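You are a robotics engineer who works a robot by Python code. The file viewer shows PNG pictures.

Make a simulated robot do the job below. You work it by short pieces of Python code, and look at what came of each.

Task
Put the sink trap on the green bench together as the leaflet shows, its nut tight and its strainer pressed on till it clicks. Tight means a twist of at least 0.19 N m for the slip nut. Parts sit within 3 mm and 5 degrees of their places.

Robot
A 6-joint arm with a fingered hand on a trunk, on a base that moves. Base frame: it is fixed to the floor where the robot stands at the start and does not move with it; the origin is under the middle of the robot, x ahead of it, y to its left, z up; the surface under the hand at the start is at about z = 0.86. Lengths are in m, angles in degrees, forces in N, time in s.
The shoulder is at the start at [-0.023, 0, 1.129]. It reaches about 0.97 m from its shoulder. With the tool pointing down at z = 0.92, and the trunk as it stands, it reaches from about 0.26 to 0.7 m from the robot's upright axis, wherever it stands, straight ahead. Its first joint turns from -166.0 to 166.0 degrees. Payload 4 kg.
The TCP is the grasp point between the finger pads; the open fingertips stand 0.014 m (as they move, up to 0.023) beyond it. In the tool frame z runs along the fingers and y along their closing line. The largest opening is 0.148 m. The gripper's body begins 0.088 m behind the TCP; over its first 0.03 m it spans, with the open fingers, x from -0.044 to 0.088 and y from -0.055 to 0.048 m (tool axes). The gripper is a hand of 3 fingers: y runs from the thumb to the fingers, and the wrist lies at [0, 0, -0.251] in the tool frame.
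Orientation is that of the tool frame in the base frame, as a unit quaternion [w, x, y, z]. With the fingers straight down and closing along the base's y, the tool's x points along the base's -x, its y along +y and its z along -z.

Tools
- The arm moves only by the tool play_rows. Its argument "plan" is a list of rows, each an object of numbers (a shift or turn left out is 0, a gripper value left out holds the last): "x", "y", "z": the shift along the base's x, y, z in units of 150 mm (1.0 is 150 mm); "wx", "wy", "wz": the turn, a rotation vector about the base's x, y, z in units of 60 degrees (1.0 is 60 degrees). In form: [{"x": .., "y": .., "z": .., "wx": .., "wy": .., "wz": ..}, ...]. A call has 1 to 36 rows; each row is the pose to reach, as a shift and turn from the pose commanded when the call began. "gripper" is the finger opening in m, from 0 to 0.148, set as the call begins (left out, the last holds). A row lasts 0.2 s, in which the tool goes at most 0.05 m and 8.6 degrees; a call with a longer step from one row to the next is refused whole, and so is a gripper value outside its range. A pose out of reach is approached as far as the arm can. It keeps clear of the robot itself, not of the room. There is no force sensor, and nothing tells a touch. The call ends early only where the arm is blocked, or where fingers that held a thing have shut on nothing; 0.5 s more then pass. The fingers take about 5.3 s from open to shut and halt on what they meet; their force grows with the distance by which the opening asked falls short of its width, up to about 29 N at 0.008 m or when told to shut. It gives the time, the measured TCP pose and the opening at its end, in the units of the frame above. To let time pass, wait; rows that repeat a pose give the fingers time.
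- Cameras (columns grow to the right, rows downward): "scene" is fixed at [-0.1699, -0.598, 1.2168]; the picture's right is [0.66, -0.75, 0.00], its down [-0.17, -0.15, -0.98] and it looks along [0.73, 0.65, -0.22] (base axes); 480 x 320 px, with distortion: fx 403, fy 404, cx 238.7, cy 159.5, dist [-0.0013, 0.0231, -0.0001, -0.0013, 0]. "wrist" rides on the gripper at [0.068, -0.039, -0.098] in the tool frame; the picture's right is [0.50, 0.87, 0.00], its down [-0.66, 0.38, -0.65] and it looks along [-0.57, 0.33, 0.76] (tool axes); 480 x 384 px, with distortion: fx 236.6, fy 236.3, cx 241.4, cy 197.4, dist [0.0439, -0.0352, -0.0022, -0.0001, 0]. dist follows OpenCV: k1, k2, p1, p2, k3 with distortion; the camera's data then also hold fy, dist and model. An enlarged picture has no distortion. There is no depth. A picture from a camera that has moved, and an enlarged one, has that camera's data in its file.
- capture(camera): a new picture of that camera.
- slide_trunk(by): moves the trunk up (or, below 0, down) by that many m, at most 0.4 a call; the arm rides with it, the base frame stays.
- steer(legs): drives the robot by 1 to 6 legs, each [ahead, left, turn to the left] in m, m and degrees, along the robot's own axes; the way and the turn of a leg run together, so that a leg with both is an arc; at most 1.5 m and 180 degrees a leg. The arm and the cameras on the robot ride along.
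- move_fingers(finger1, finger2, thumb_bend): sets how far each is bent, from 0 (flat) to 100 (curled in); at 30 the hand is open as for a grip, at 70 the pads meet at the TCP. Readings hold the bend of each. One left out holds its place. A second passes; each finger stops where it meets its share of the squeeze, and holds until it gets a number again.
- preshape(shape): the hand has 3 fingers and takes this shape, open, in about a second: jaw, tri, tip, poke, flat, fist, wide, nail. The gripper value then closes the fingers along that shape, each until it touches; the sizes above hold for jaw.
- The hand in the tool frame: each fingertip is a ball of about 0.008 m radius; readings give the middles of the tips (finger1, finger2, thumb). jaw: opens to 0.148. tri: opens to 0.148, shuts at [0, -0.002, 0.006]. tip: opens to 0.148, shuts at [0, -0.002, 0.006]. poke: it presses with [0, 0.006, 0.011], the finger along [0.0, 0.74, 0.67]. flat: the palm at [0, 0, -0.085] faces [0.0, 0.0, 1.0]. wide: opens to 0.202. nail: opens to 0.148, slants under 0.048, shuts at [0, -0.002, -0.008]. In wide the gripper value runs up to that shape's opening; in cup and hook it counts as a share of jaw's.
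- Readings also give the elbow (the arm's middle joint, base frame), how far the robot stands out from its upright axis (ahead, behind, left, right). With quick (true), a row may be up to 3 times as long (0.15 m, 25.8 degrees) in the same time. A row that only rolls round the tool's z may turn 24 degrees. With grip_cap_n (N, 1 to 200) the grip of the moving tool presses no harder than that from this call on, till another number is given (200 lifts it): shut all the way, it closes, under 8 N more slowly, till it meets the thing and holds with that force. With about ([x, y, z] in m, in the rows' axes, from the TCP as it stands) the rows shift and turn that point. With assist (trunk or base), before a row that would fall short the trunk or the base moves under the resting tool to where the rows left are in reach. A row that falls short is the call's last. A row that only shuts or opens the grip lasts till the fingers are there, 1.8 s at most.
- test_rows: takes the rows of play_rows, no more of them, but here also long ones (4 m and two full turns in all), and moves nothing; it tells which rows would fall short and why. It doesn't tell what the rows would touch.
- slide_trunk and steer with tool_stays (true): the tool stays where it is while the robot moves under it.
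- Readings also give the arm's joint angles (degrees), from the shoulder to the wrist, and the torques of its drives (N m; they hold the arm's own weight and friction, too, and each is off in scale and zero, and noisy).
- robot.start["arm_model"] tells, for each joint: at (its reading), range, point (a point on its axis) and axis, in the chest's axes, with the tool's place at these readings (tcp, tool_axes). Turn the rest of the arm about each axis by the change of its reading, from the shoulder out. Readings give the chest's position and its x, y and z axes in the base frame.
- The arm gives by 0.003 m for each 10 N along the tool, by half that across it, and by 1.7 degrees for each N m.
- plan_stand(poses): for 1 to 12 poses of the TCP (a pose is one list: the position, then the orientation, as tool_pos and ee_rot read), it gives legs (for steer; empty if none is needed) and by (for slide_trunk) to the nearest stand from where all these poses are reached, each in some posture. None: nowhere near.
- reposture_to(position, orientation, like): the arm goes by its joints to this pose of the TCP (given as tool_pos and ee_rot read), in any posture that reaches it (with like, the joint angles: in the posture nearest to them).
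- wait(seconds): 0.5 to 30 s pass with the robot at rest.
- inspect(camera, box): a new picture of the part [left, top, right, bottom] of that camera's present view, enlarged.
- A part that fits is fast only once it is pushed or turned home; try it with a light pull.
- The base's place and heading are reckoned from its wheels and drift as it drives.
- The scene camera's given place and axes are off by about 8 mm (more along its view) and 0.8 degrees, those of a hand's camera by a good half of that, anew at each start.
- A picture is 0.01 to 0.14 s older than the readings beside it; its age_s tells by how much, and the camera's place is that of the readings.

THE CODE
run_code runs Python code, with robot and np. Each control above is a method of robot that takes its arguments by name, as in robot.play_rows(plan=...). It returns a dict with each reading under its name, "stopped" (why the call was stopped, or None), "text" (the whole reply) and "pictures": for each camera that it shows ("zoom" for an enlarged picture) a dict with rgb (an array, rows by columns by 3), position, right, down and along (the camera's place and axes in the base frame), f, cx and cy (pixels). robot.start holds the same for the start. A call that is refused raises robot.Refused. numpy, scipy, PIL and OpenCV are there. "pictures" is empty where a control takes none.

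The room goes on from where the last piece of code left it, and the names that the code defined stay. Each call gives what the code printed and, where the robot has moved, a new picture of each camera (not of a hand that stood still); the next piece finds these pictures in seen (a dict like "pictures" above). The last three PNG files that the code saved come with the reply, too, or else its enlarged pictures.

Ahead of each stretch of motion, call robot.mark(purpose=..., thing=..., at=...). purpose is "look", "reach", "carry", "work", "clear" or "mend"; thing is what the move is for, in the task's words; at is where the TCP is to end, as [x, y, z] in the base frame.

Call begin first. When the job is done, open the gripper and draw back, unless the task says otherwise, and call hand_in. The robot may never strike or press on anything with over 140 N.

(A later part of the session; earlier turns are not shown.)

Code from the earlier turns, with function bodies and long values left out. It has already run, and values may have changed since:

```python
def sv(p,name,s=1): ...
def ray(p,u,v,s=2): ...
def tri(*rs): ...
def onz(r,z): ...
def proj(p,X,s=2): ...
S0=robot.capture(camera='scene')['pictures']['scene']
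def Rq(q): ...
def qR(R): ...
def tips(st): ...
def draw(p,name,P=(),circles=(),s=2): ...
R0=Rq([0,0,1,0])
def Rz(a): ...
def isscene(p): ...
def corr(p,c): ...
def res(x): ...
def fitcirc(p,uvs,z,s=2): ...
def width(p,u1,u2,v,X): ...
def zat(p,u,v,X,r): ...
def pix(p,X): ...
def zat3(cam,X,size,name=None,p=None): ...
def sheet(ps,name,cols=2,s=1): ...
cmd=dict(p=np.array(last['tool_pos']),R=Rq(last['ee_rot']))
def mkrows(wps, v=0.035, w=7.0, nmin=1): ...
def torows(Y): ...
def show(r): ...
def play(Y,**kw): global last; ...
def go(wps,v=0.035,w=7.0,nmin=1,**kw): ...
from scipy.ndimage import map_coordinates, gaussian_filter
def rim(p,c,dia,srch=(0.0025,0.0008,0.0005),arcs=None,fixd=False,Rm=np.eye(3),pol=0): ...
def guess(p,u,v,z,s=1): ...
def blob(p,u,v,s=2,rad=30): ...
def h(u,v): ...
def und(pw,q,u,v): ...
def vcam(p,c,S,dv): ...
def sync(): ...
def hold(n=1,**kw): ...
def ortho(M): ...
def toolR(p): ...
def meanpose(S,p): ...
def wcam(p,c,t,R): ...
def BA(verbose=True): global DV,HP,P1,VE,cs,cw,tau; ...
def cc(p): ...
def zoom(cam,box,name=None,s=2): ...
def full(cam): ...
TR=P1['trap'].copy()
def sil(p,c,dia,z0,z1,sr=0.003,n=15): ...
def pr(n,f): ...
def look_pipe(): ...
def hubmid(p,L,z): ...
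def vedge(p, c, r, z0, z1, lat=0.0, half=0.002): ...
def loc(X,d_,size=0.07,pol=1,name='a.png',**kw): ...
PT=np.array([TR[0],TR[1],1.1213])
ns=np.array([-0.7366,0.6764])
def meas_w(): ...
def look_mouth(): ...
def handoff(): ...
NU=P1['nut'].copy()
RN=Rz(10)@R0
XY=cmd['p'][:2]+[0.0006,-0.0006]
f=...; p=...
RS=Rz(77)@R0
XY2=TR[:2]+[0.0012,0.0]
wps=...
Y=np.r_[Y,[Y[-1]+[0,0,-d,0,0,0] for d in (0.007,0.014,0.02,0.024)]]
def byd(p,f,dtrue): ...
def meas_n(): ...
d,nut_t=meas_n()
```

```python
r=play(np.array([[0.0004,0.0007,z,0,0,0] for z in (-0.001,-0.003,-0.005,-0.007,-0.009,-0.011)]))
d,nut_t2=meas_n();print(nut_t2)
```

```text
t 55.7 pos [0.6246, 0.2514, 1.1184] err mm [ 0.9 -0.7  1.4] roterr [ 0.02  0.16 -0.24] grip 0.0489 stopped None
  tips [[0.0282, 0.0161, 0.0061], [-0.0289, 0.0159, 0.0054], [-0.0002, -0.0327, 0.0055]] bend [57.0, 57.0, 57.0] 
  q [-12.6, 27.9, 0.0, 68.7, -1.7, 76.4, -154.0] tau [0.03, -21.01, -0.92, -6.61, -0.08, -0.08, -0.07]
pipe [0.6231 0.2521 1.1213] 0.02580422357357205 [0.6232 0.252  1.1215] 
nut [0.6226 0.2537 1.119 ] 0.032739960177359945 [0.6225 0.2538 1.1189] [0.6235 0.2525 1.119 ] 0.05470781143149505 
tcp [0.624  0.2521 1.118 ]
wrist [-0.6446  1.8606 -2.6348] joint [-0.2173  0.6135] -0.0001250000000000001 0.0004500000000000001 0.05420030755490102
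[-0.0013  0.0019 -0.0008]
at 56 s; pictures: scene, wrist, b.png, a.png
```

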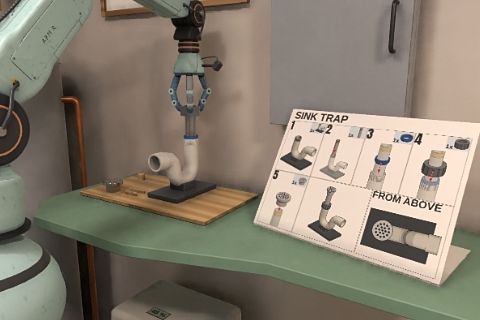

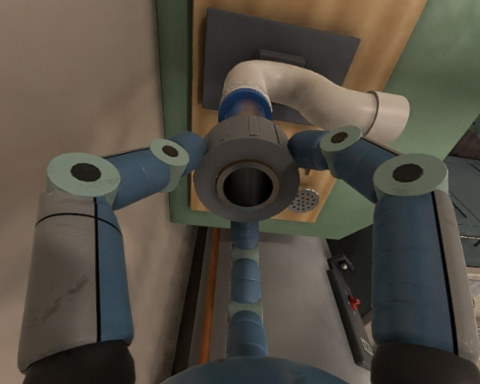

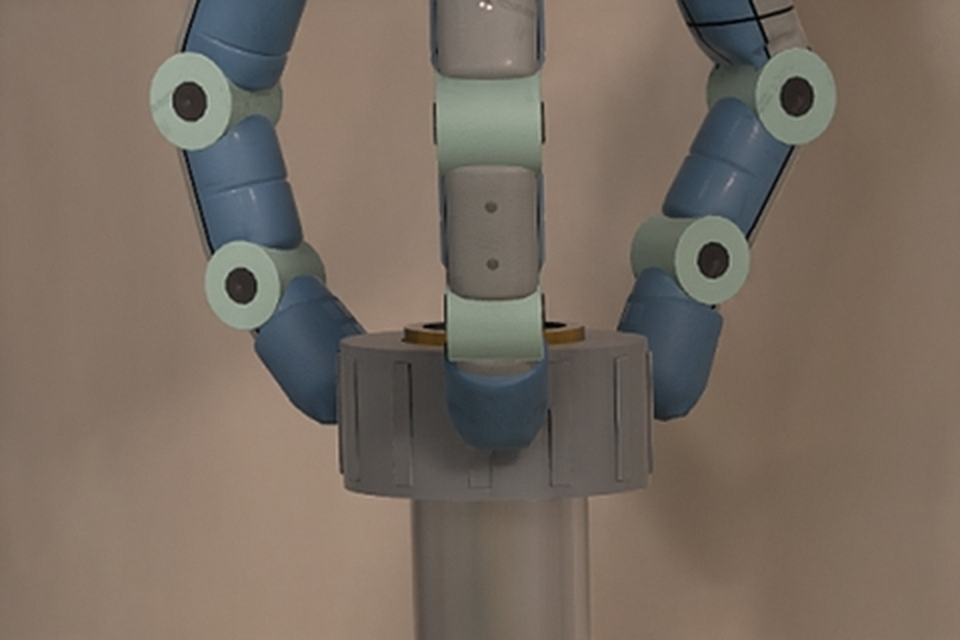

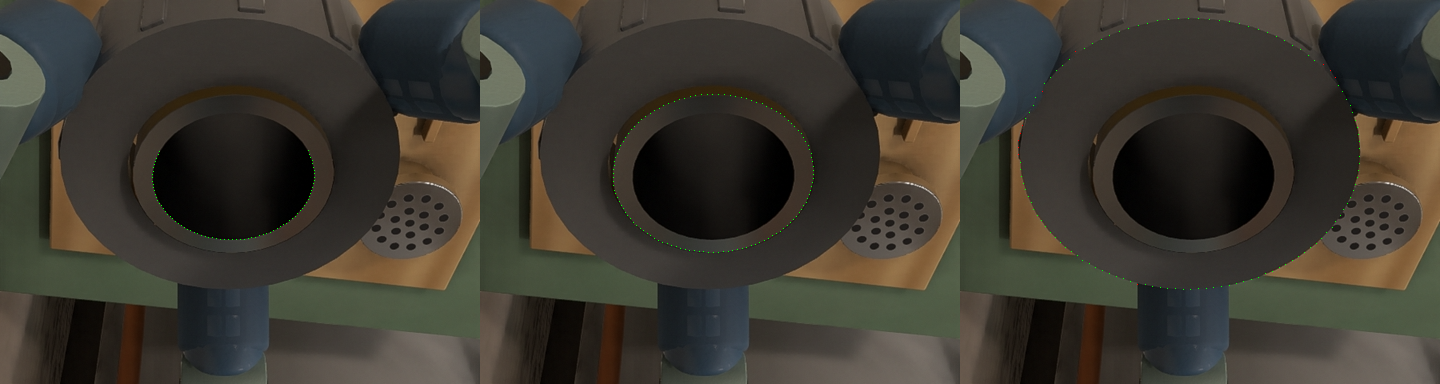

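```python
XY=cmd['p'][:2].copy()
r=go([([*XY,1.0605],RS)],v=0.011)
def meas_n2(save=True):
    pw=full('wrist');t,R=pw['pose'];az=np.degrees(np.arctan2(*(cc(pw)['position']-t)[1::-1]))
    a=zat3('wrist',t+[0,0,-0.008],0.11,'a.png' if save else None,p=pw)
    f3=rim(a,t+R@nut_t,0.0547,arcs=[(az-115,az+115)],srch=(0.0015,0.0008,0.0005));p2=byd(a,f3,0.05465)
    b=zat3('wrist',[TR[0],TR[1],1.107],0.06,p=pw);f1=rim(b,[TR[0],TR[1],1.107],0.0319,arcs=[(az-70,az+70)],srch=(0.004,0.001,0.0005))
    s=sil(b,TR,0.0319,1.088,1.102,sr=0.004,n=9);q=cc(b);Dd=np.linalg.norm((TR-q['position'])[:2]);v=(TR-q['position'])[:2]/Dd
    c_=q['position'][:2]+(v*Dd+s['n']*s['off'])*0.0319/s['d']
    print('nut in tool',(R.T@(p2-t))*1000,'nut-pipe',(p2[:2]-c_)*1000,'hand-pipe',(t[:2]-c_)*1000,'tcp',t,'ok',f3['inl'],s['ok'])
    c=zat3('scene',TR+[0,0,0.06],0.24,'b.png' if save else None,p=S0);c2=zat3('scene',TR+[0,0,0.01],0.1,'c.png' if save else None,p=S0)
    pr('scene pipe',sil(c,TR,0.0319,1.08,1.115,sr=0.004))
    return a,c,c2,t[:2]-c_
a,c,c2,ho=meas_n2()
```

```text
t 57.4 pos [0.625, 0.2505, 1.0604] err mm [ 1.3 -1.6 -0.1] roterr [ 0.02  0.16 -0.24] grip 0.0489 stopped None
  tips [[0.0282, 0.0161, 0.0061], [-0.0289, 0.0159, 0.0054], [-0.0002, -0.0327, 0.0055]] bend [57.0, 57.0, 57.0] 
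  q [-12.4, 30.0, 0.0, 74.7, -1.7, 68.3, -154.0] tau [-0.26, -22.14, -0.94, -6.8, -0.13, -0.13, -0.09]
nut in tool [-0.2067  0.5216 -1.0516] nut-pipe [ 0.4814 -0.3529] hand-pipe [ 0.9383 -0.6736] tcp [0.6248 0.2509 1.0602] ok 0.7922077922077922 0.3333333333333333
scene pipe {'n': array([-0.7366,  0.6764]), 'off': np.float64(-0.00033), 'off0': np.float64(-0.0003), 'off1': np.float64(-0.00041), 'tilt': np.float64(-0.17189), 'd': np.float64(0.03177), 'ok': np.float64(1.0)}
at 57 s; pictures: scene, wrist, a.png, b.png, c.png
```

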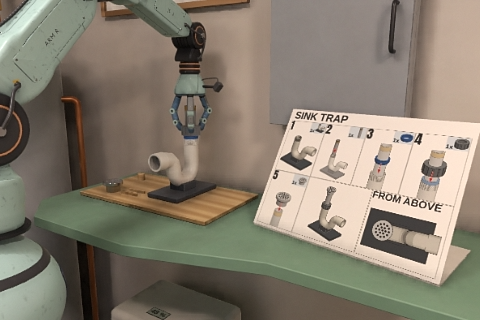

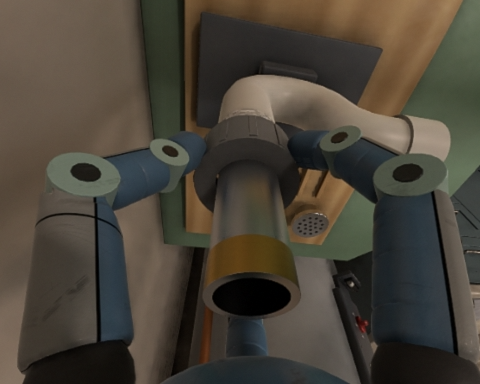

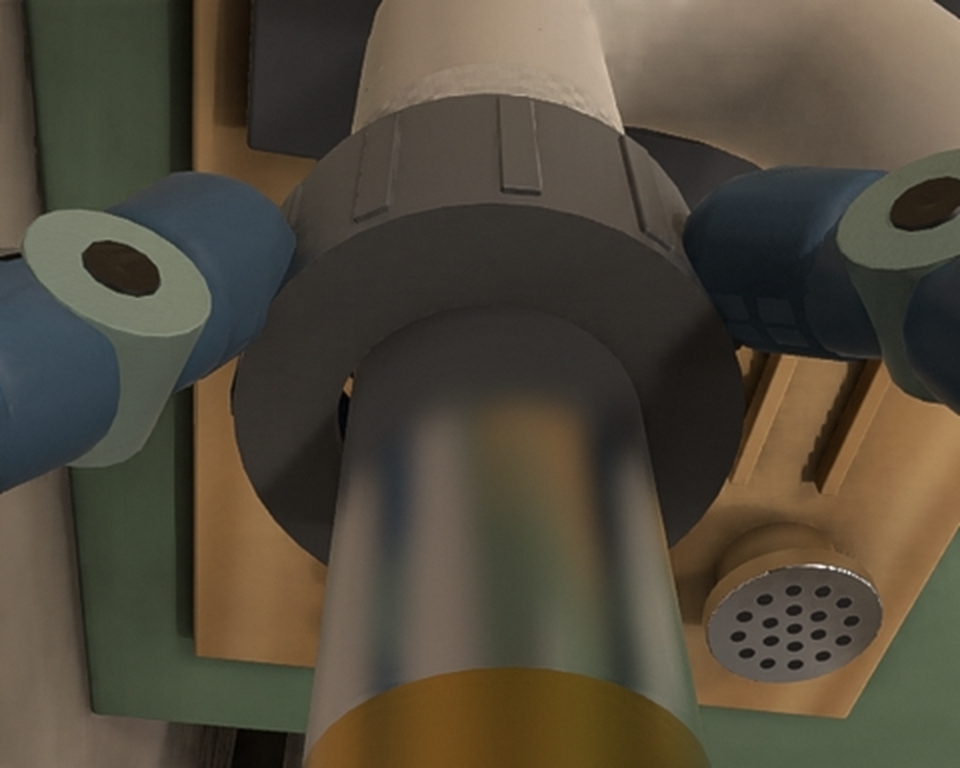

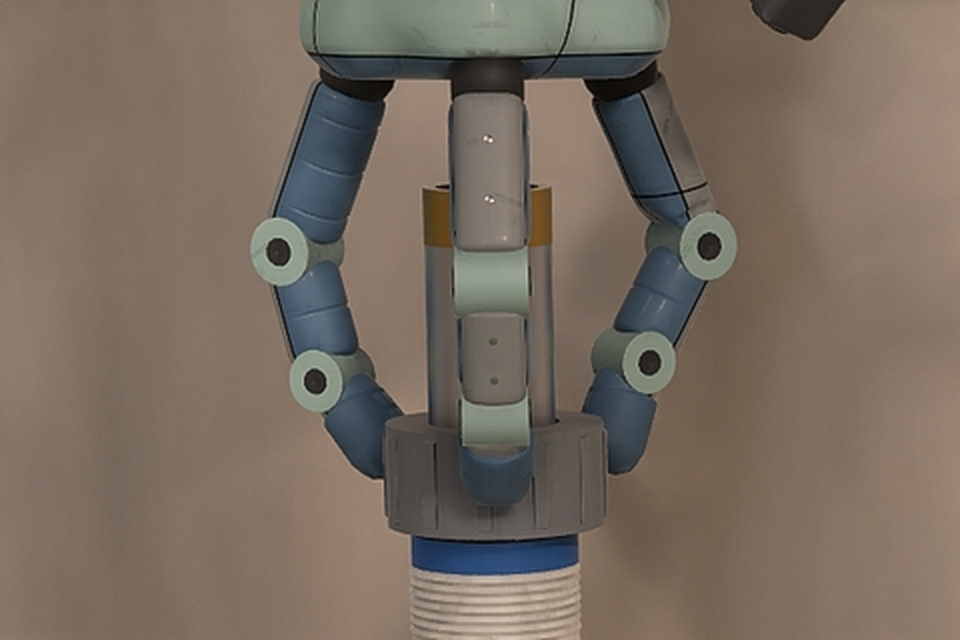

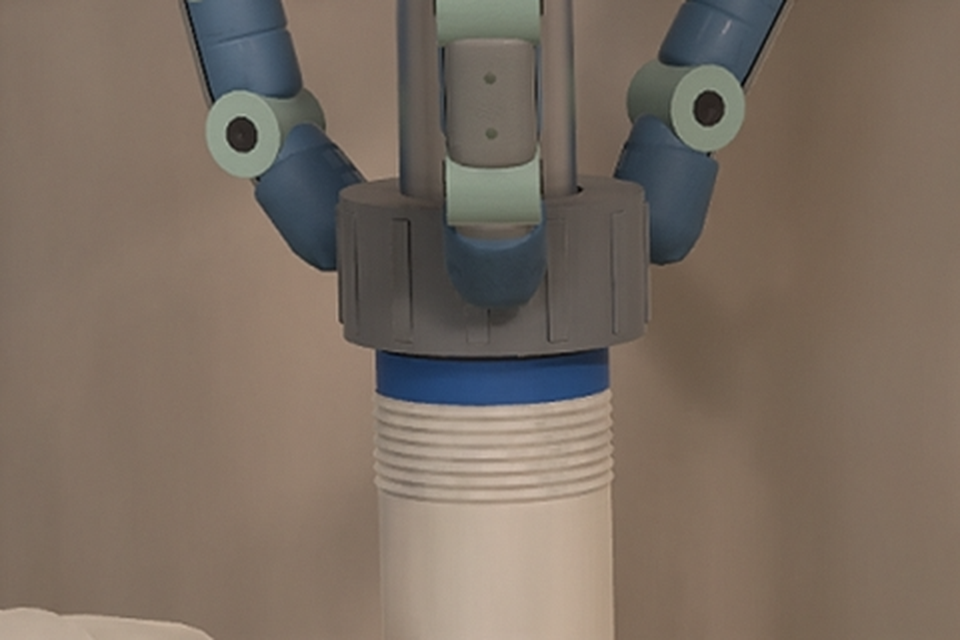

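```python
r=play(np.array([[-0.0006,0.0001,z,0,0,0] for z in (0,-0.001,-0.003,-0.006,-0.009,-0.011,-0.012)]))
a,c,c2,ho=meas_n2()
```

```text
t 58.9 pos [0.6221, 0.2515, 1.0494] err mm [-1.  -0.7  0.9] roterr [ 0.02  0.16 -0.24] grip 0.0489 stopped None
  tips [[0.0282, 0.0161, 0.0061], [-0.0289, 0.0159, 0.0054], [-0.0002, -0.0327, 0.0055]] bend [57.0, 57.0, 57.0] 
  q [-12.5, 30.4, 0.0, 76.0, -1.8, 66.6, -153.8] tau [0.25, -21.83, -0.86, -6.44, -0.03, -0.03, -0.08]
nut in tool [-0.1584  0.4526 -1.0701] nut-pipe [0.0158 0.6382] hand-pipe [0.4183 0.3802] tcp [0.6227 0.2514 1.0489] ok 0.8831168831168831 0.5555555555555556
scene pipe {'n': array([-0.7366,  0.6764]), 'off': np.float64(0.00017), 'off0': np.float64(0.00012), 'off1': np.float64(0.00022), 'tilt': np.float64(0.1637), 'd': np.float64(0.0317), 'ok': np.float64(1.0)}
at 59 s; pictures: scene, wrist, a.png, b.png, c.png
```

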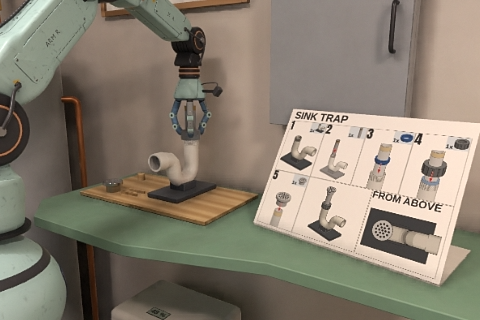

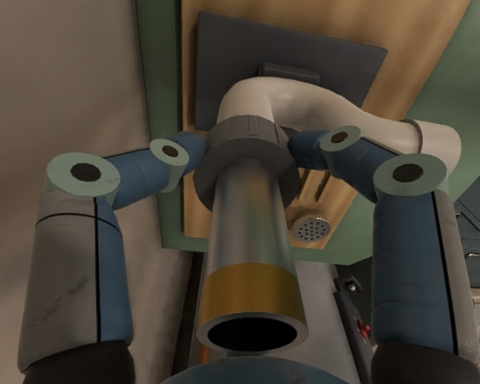

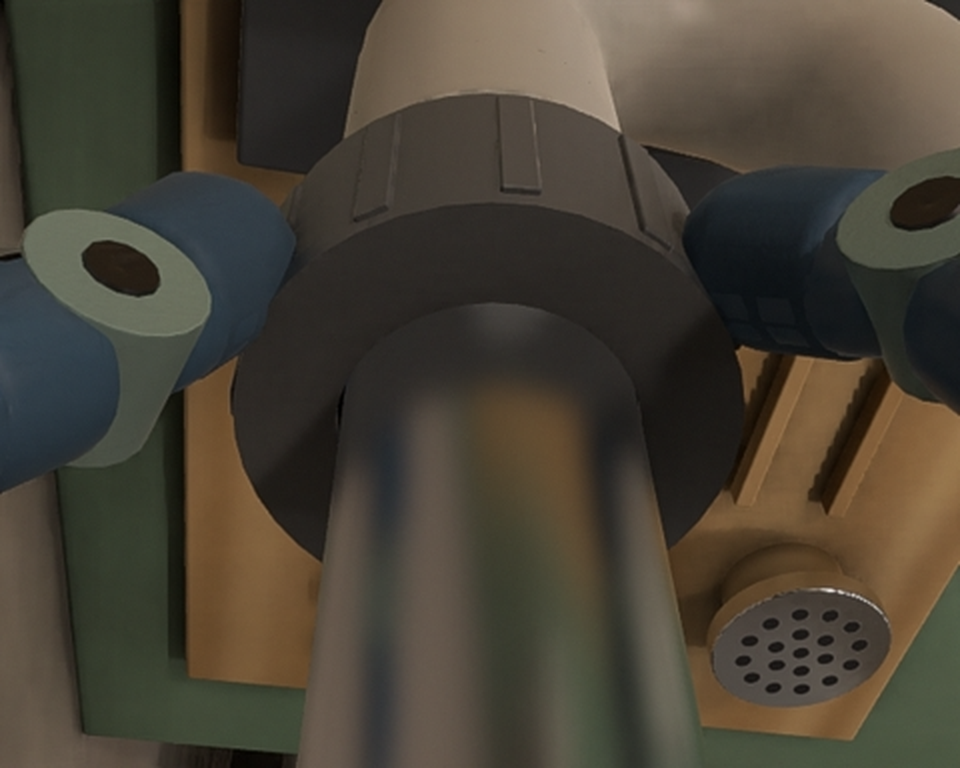

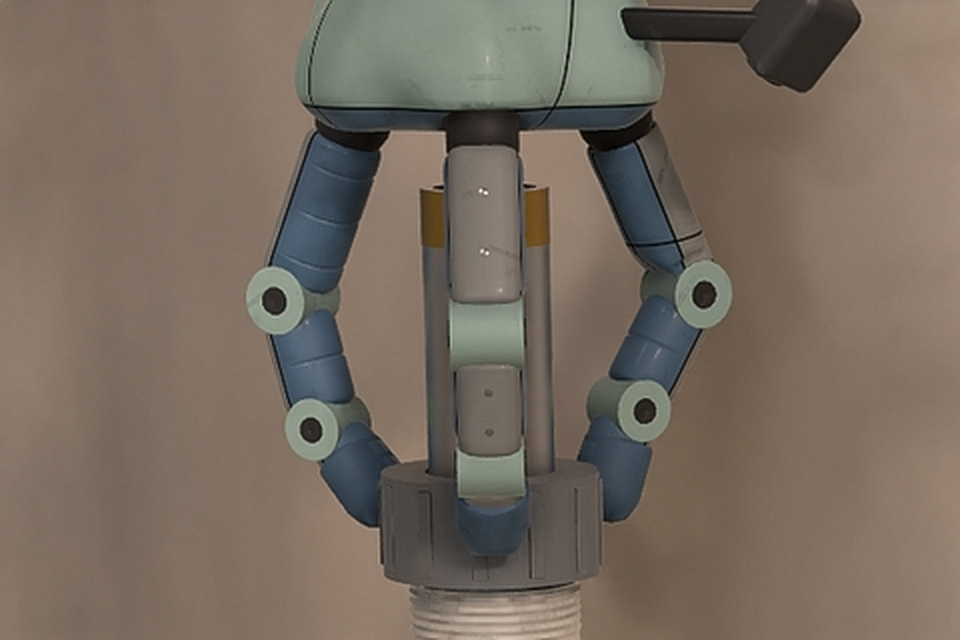

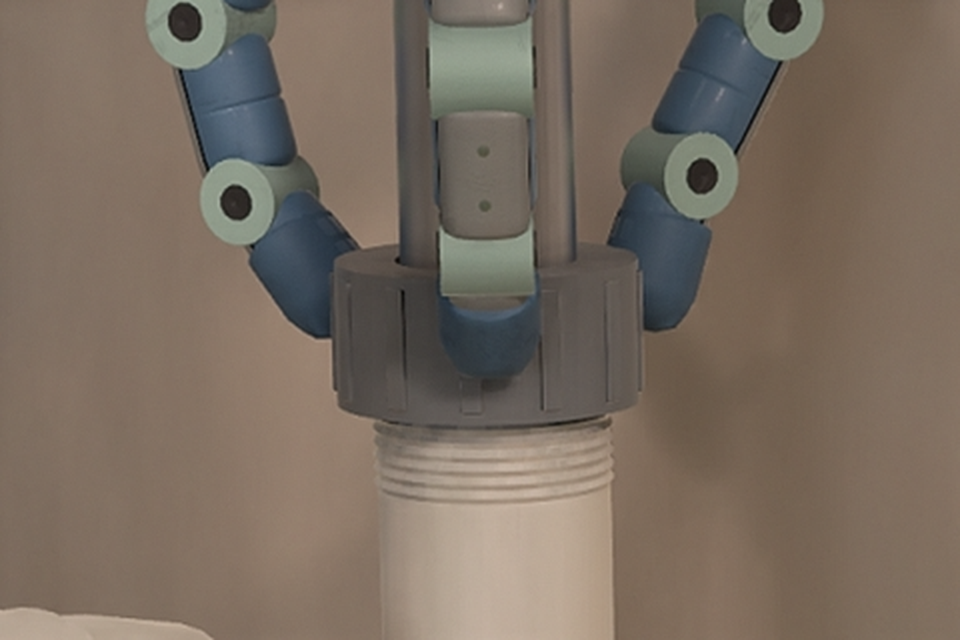

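```python
def nutz(c2,z0=1.005,z1=1.03):
    return vedge(c2,TR,0.0273,z0,z1,lat=0.0,half=0.01)
print('bottom',nutz(c2))
r=play(np.array([[0.0,-0.0005,z,0,0,0] for z in (-0.002,-0.004,-0.006,-0.0075,-0.008)]))
a,c,c2,ho=meas_n2();print('bottom',nutz(c2,z1=1.026))
```

```text
bottom 1.0230000000000379
t 60.0 pos [0.6224, 0.2516, 1.0439] err mm [-0.7 -0.1  3.4] roterr [-0.02 -0.16 -0.07] grip 0.0489 stopped None
  tips [[0.0282, 0.0161, 0.0061], [-0.0289, 0.0158, 0.0051], [-0.0002, -0.0327, 0.0055]] bend [57.0, 57.0, 57.0] 
  q [-12.4, 30.5, 0.0, 76.5, -1.8, 65.7, -153.9] tau [0.04, -17.07, -0.86, -4.6, -0.1, 0.36, -0.06]
nut in tool [-0.0772  0.2684 -1.6904] nut-pipe [-0.675   0.7925] hand-pipe [-0.4285  0.6533] tcp [0.6225 0.2519 1.0441] ok 0.8701298701298701 0.6666666666666666
scene pipe {'n': array([-0.7366,  0.6764]), 'off': np.float64(7e-05), 'off0': np.float64(7e-05), 'off1': np.float64(5e-05), 'tilt': np.float64(-0.03022), 'd': np.float64(0.03163), 'ok': np.float64(0.93333)}
bottom 1.0180500000000274
at 60 s; pictures: scene, wrist, a.png, b.png, c.png
```

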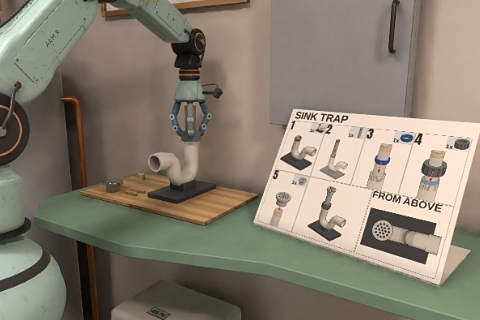

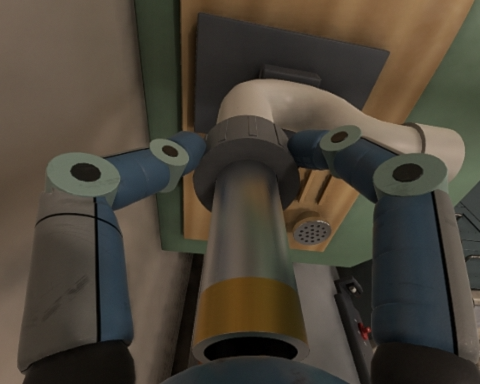

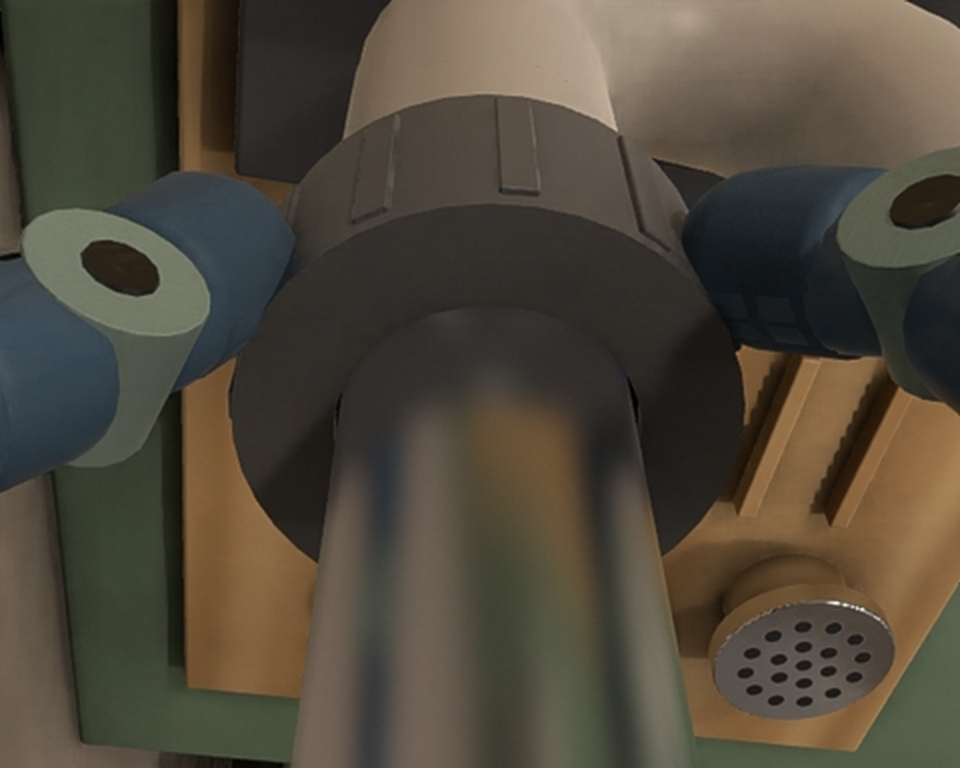

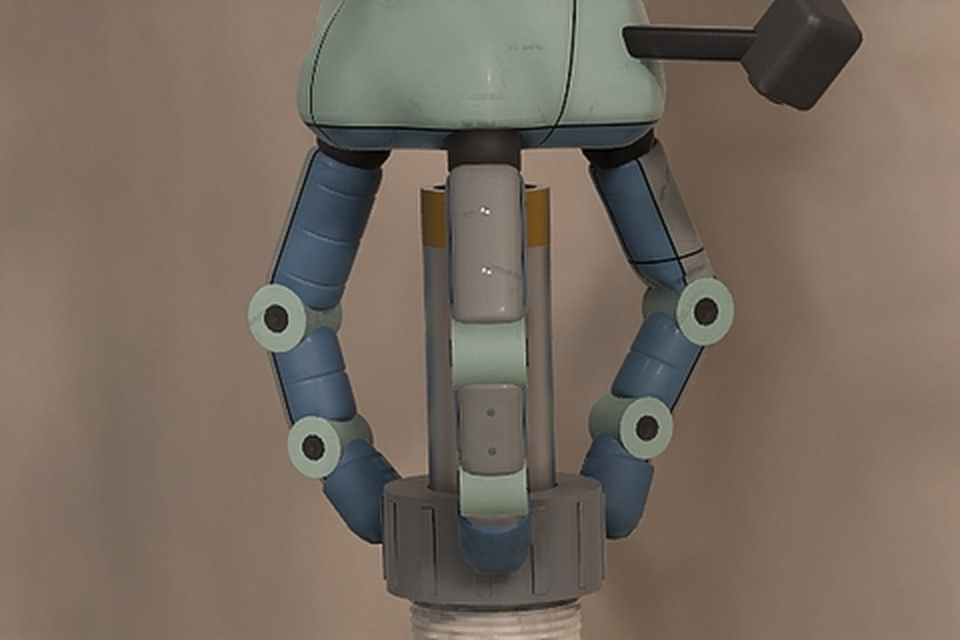

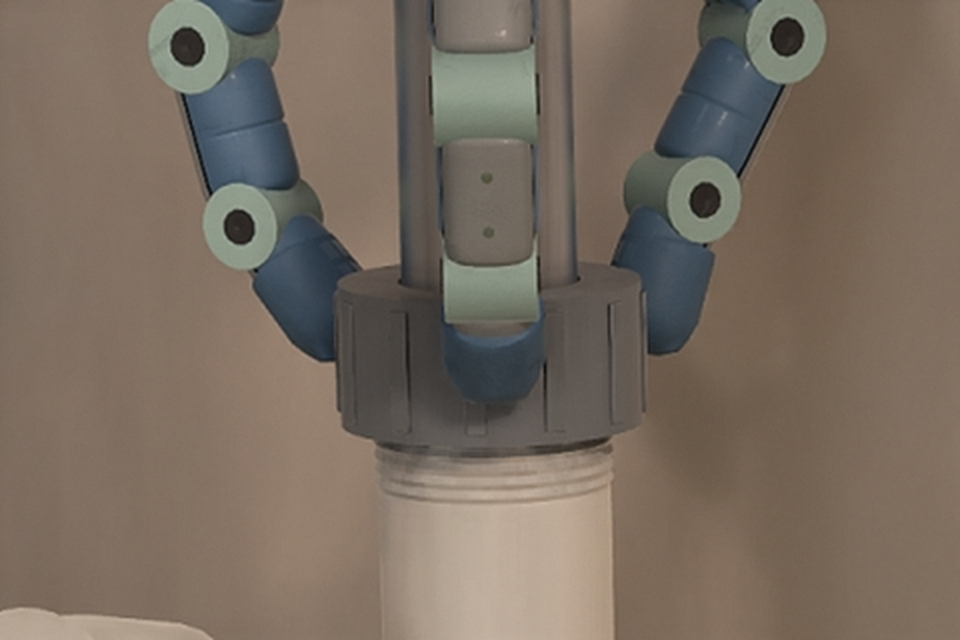

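```python
def rollrows(ang,dz=0,dxy=(0,0),step=22):
    n=int(np.ceil(abs(ang)/step))+1;w=np.ones(n);w[0]=w[-1]=0.5;s=np.cumsum(w)/w.sum()
    return np.array([[dxy[0]*k,dxy[1]*k,dz*k,0,0,ang*k] for k in s])
def nuttop(c2):
    # height of the nut's lower edge, at its two sides against the wall
    return [round(float(vedge(c2,TR,0.0273,1.006,1.024,lat=l,half=0.001)),5) for l in (0.0248,-0.0248)]
print(nuttop(c2))
robot.mark(purpose='work',thing='slip nut',at=[TR[0],TR[1],1.038])
Y=rollrows(-240);print(robot.test_rows(plan=torows(Y))['text'])
r=play(Y)
a,c,c2,ho=meas_n2();print(nuttop(c2))
```

```text
[1.0199, 1.0199]
every row is in reach
fingertips at the last pose, as now bent (base frame): [[0.654, 0.244, 1.035], [0.599, 0.227, 1.036], [0.613, 0.282, 1.035]]
t 62.9 pos [0.6217, 0.2501, 1.0426] err mm [-1.4 -1.6  2.1] roterr [0.23 0.03 0.02] grip 0.049 stopped None
  tips [[0.0282, 0.0161, 0.0061], [-0.0289, 0.0158, 0.0051], [-0.0002, -0.0327, 0.0055]] bend [57.0, 57.0, 57.0] 
  q [-12.3, 30.5, 0.0, 76.8, -1.4, 65.6, 85.8] tau [-0.03, -18.71, -0.77, -4.6, -0.13, 0.24, 0.02]
nut in tool [ 0.229   0.2241 -1.6433] nut-pipe [0.0274 0.0366] hand-pipe [-0.2601  0.1918] tcp [0.6214 0.2514 1.0428] ok 0.948051948051948 0.7777777777777778
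scene pipe {'n': array([-0.7366,  0.6764]), 'off': np.float64(3e-05), 'off0': np.float64(2e-05), 'off1': np.float64(4e-05), 'tilt': np.float64(0.0382), 'd': np.float64(0.0317), 'ok': np.float64(1.0)}
[1.01825, 1.01825]
at 63 s; pictures: scene, wrist, a.png, b.png, c.png
```

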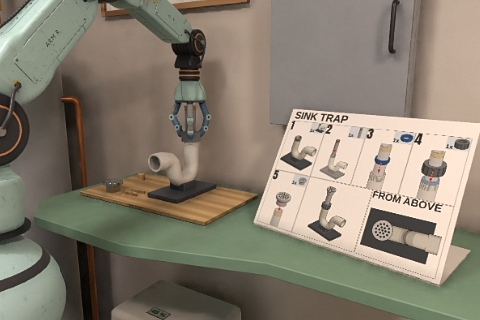

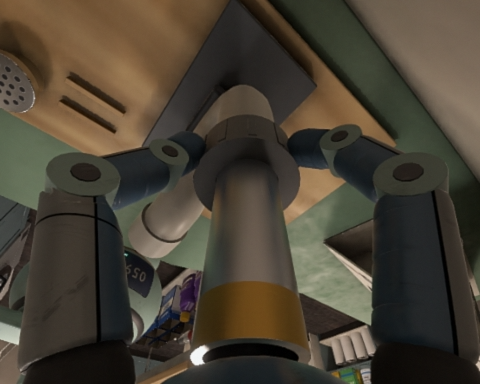

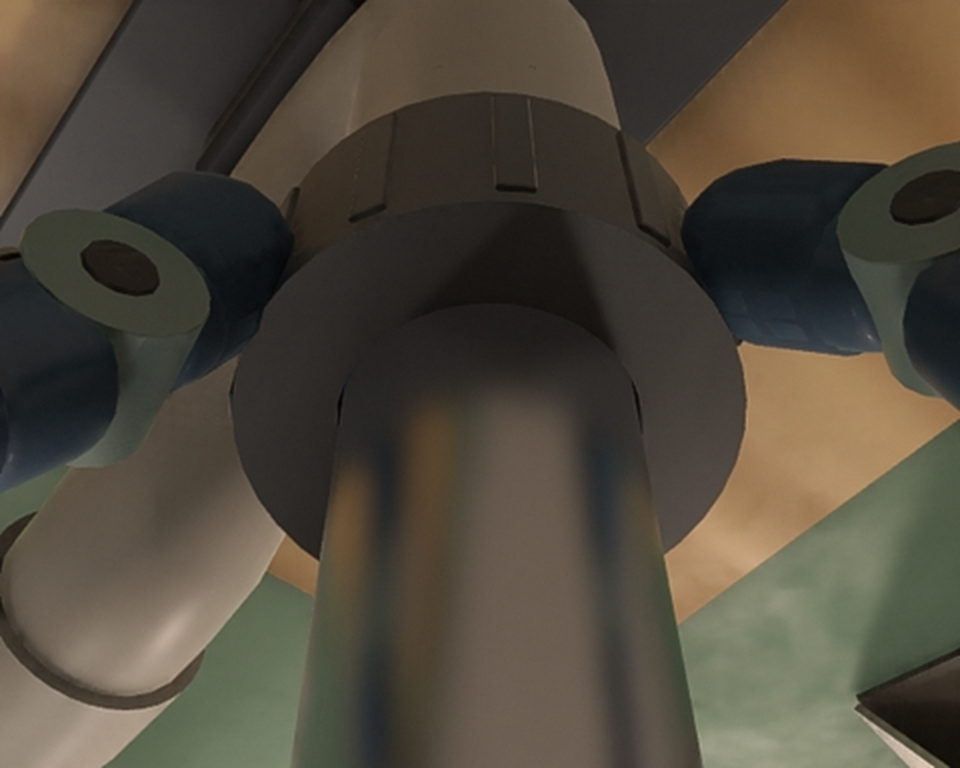

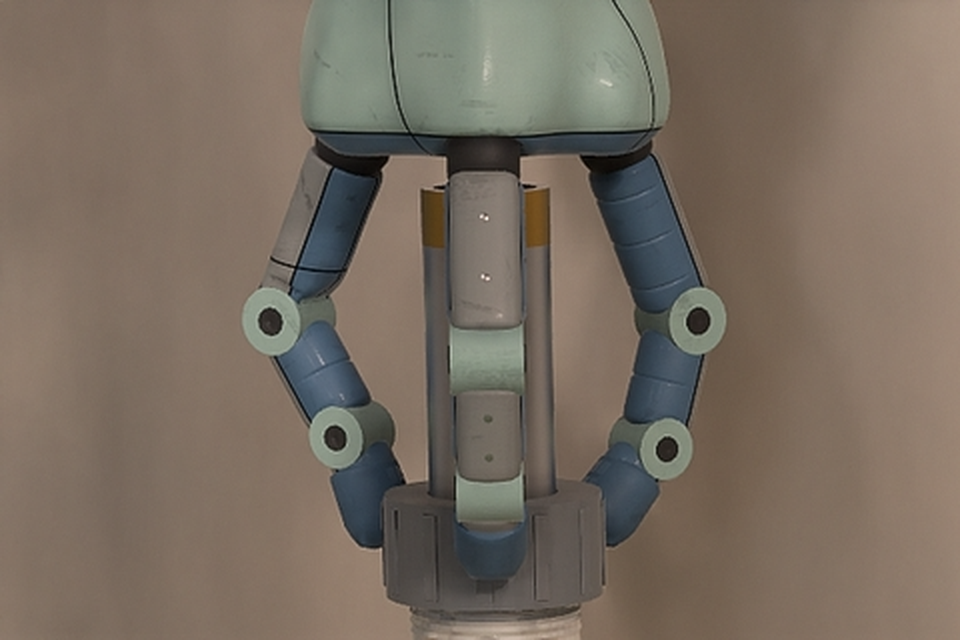

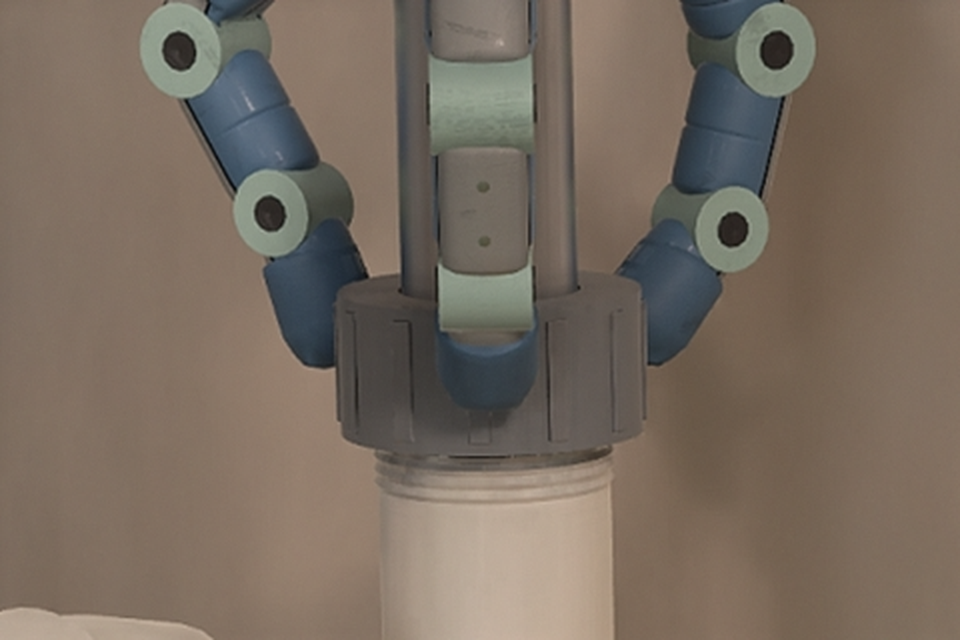

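```python
def ribs():
    # angle of the nut's ribs in the tool frame
    pw=full('wrist');t,R=pw['pose'];a=zat3('wrist',t+[0,0,-0.012],0.075,p=pw);q=cc(a)
    im=np.asarray(a['rgb']).astype(float).mean(2);ang=np.arange(-40,40,0.1);G=0
    for z in np.linspace(0.005,0.018,14):
        A_=np.radians(ang-30);X=t+np.stack([0.0275*np.cos(A_),0.0275*np.sin(A_),z+0*A_],1)@R.T;uv=proj(q,X,1)
        G=G+map_coordinates(im,[uv[:,1],uv[:,0]],order=1)
    g=np.abs(G-gaussian_filter(G,10));return a,g/g.mean()
def slip(g0,g1):
    k=np.arange(-149,150);s=[np.mean(gaussian_filter(g0,4)[150:-150]*gaussian_filter(g1,4)[150+i:len(g1)-150+i]) for i in k];return k[int(np.argmax(s))]*0.1
def trapcheck():
    p=zoom('scene',[140,140,230,200]);return p
TC0=trapcheck()
def regrip(zb,cap,back=240):
    hold(1,gripper=0.063)
    play(rollrows(back,dz=zb+0.0243-cmd['p'][2],step=23.5))
    hold(1,gripper=0.0,grip_cap_n=cap)
regrip(1.01825,8)
a0,g0=ribs()
r=play(rollrows(-240,dz=-0.002))
a1,g1=ribs();print('slip',slip(g0,g1))
a,c,c2,ho=meas_n2();print(nuttop(c2));sheet([a0,a1,TC0,trapcheck()],'a.png')
```

```text
t 63.8 pos [0.623, 0.2506, 1.0409] err mm [-0.1 -1.1  0.4] roterr [ 0.23  0.03 -0.09] grip 0.0632 stopped None
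  tips [[0.0347, 0.0203, 0.0057], [-0.0346, 0.0199, 0.0054], [0.0006, -0.0405, 0.0058]] bend [53.0, 53.0, 53.0] 
  q [-12.3, 30.6, 0.0, 76.9, -1.4, 65.4, 85.9] tau [-0.1, -21.38, -0.52, -6.72, -0.05, -0.01, -0.05]
t 66.6 pos [0.622, 0.2508, 1.0437] err mm [-1.1 -0.9  1.1] roterr [0.09 0.07 0.18] grip 0.063 stopped None
  tips [[0.0347, 0.0203, 0.0057], [-0.0346, 0.0199, 0.0054], [0.0006, -0.0405, 0.0058]] bend [53.0, 53.0, 53.0] 
  q [-12.3, 30.5, 0.0, 76.6, -1.5, 65.8, -154.4] tau [0.32, -21.86, -0.83, -6.57, -0.1, 0.04, -0.03]
t 67.9 pos [0.6221, 0.2507, 1.0434] err mm [-1.  -1.   0.9] roterr [ 0.18  0.14 -0.07] grip 0.0509 stopped None
  tips [[0.0293, 0.0161, 0.0056], [-0.029, 0.0171, 0.0049], [-0.0001, -0.0321, 0.006]] bend [57.0, 57.0, 57.0] 
  q [-12.3, 30.5, 0.0, 76.7, -1.6, 65.7, -154.2] tau [-0.01, -21.88, -0.96, -6.58, -0.02, 0.18, -0.05]
t 70.8 pos [0.6219, 0.2513, 1.0401] err mm [-1.2 -0.4 -0.5] roterr [0.23 0.03 0.14] grip 0.0503 stopped None
  tips [[0.0277, 0.0165, 0.0057], [-0.0294, 0.0167, 0.0043], [-0.0001, -0.0321, 0.006]] bend [57.0, 57.0, 57.0] 
  q [-12.4, 30.7, 0.0, 76.8, -1.6, 65.4, 85.8] tau [0.27, -20.44, -0.84, -6.28, -0.06, 0.2, -0.06]
slip 0.6000000000000001
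nut in tool [-0.3753  0.1444 -1.6656] nut-pipe [-0.6332 -1.1996] hand-pipe [-0.3183 -0.9465] tcp [0.6223 0.2519 1.0401] ok 0.9090909090909091 0.3333333333333333
scene pipe {'n': array([-0.7366,  0.6764]), 'off': np.float64(3e-05), 'off0': np.float64(0.0), 'off1': np.float64(5e-05), 'tilt': np.float64(0.07555), 'd': np.float64(0.03163), 'ok': np.float64(0.93333)}
[1.0166, 1.0166]
at 71 s; pictures: scene, wrist, b.png, c.png, a.png
```

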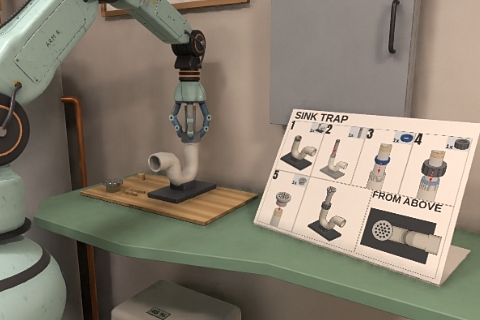

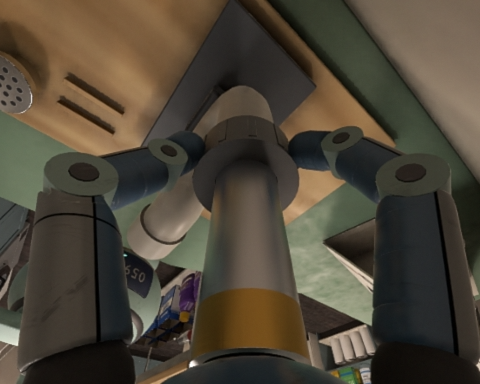

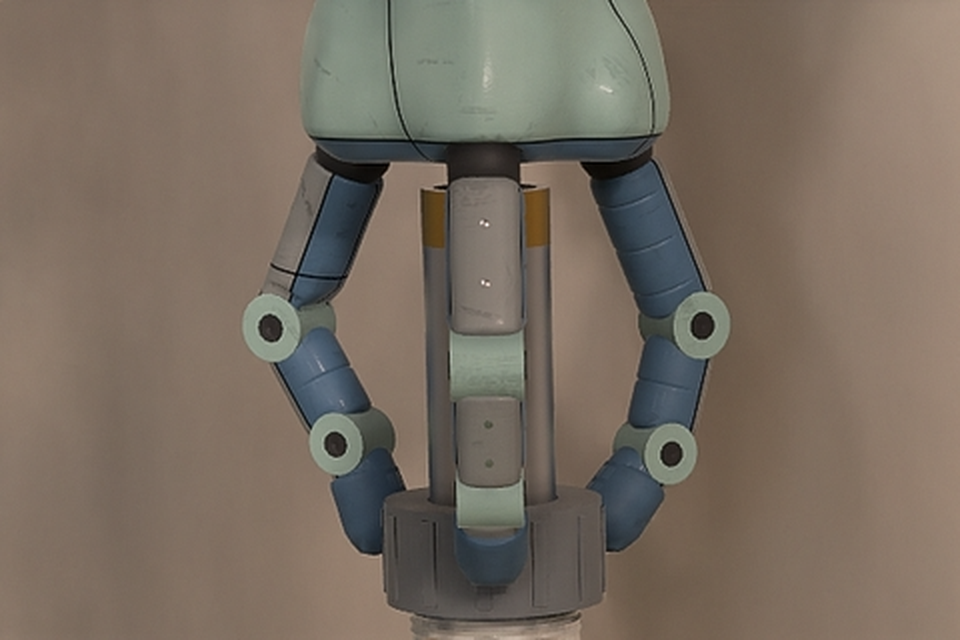

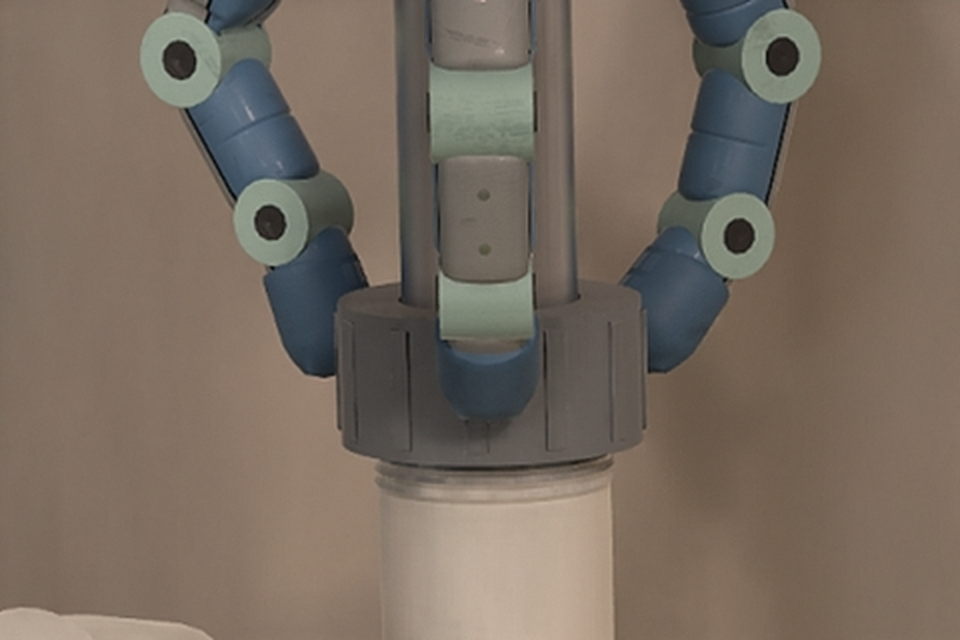

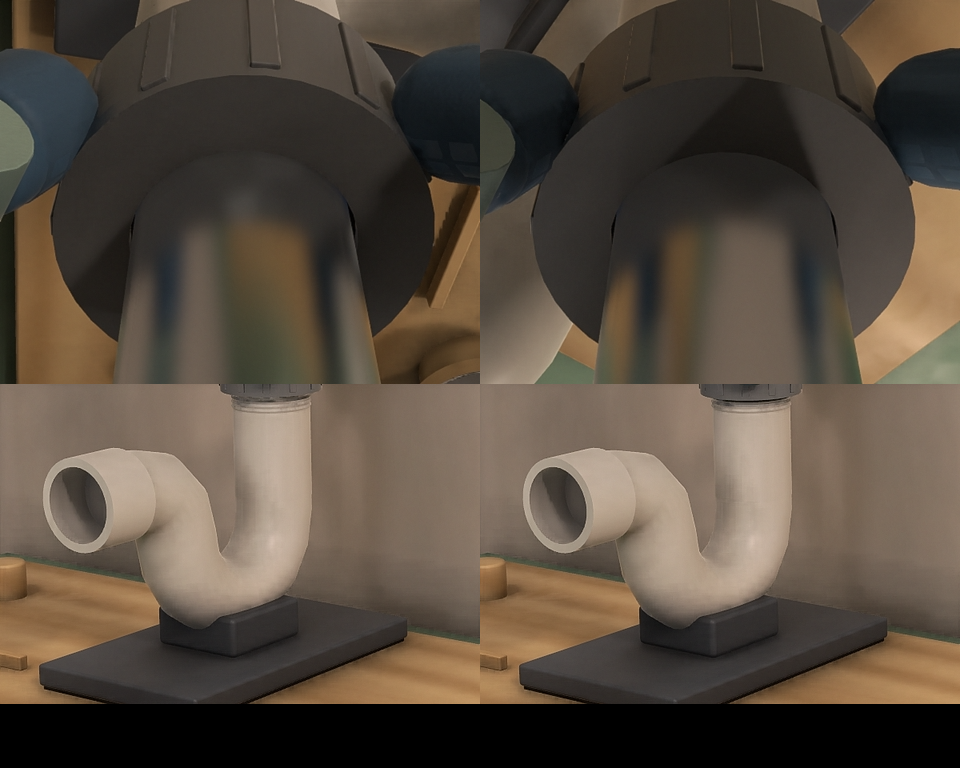

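```python
def stroke(zb,cap,parts=(120,120)):
    regrip(zb,cap)
    a0,g0=ribs()
    for ang in parts:
        r=play(rollrows(-ang,dz=-0.0019*ang/240,step=24))
        if r['stopped'] or r['joint torques'][6]>0.08: print('torque up');break
    a1,g1=ribs();print('slip',slip(g0,g1))
    a,c,c2,ho=meas_n2();print(nuttop(c2));sheet([a0,a1,TC0,trapcheck()],'a.png');return np.mean(nuttop(c2))
zb=stroke(1.0166,8)
```

```text
t 71.7 pos [0.6219, 0.2513, 1.0401] err mm [-1.2 -0.4 -0.5] roterr [0.23 0.03 0.14] grip 0.0634 stopped None
  tips [[0.0337, 0.0195, 0.0061], [-0.0341, 0.0196, 0.0061], [0.0002, -0.0388, 0.0056]] bend [53.0, 53.0, 53.0] 
  q [-12.4, 30.7, 0.0, 76.8, -1.6, 65.4, 85.9] tau [-0.17, -21.51, -0.8, -6.52, -0.04, 0.01, -0.07]
t 74.5 pos [0.6221, 0.2513, 1.0404] err mm [-1.  -0.4 -0.5] roterr [0.09 0.07 0.25] grip 0.0633 stopped None
  tips [[0.0337, 0.0195, 0.0061], [-0.0341, 0.0196, 0.0061], [0.0002, -0.0388, 0.0056]] bend [53.0, 53.0, 53.0] 
  q [-12.3, 30.6, 0.0, 77.0, -1.6, 65.3, -154.4] tau [0.12, -21.65, -0.8, -6.58, -0.11, -0.05, -0.11]
t 76.0 pos [0.6224, 0.2513, 1.0403] err mm [-0.7 -0.4 -0.6] roterr [0.18 0.14 0.02] grip 0.051 stopped None
  tips [[0.0278, 0.016, 0.0061], [-0.0291, 0.0172, 0.0057], [0.0003, -0.0332, 0.0053]] bend [57.0, 57.0, 56.0] 
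  q [-12.3, 30.6, 0.0, 77.0, -1.6, 65.3, -154.2] tau [-0.23, -21.4, -0.82, -6.34, -0.07, 0.28, -0.07]
t 77.6 pos [0.6224, 0.2508, 1.0397] err mm [-0.7 -0.9 -0.2] roterr [-0.04 -0.11 -0.18] grip 0.0508 stopped None
  tips [[0.0278, 0.016, 0.0061], [-0.0293, 0.0162, 0.0048], [0.0003, -0.0332, 0.0053]] bend [57.0, 57.0, 56.0] 
  q [-12.4, 30.5, 0.0, 77.3, -1.8, 64.9, -33.7] tau [0.52, -21.28, -0.69, -6.64, -0.07, 0.04, -0.05]
t 79.1 pos [0.6217, 0.2507, 1.039] err mm [-1.4 -1.   0. ] roterr [ 0.08  0.24 -0.2 ] grip 0.0506 stopped None
  tips [[0.0278, 0.016, 0.0061], [-0.0293, 0.0171, 0.006], [0.0003, -0.0332, 0.0053]] bend [57.0, 57.0, 56.0] 
  q [-12.3, 30.9, 0.0, 76.8, -1.6, 65.4, 86.1] tau [0.41, -21.36, -0.82, -6.51, -0.24, -0.12, -0.07]
slip -0.6000000000000001
nut in tool [-0.2723 -0.3823 -2.2783] nut-pipe [-1.3161 -2.3707] hand-pipe [-0.9562 -2.6557] tcp [0.6219 0.2511 1.0384] ok 0.961038961038961 0.2222222222222222
scene pipe {'n': array([-0.7366,  0.6764]), 'off': np.float64(3e-05), 'off0': np.float64(2e-05), 'off1': np.float64(1e-05), 'tilt': np.float64(-0.0191), 'd': np.float64(0.0317), 'ok': np.float64(1.0)}
[1.01495, 1.01495]
at 79 s; pictures: scene, wrist, b.png, c.png, a.png
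```

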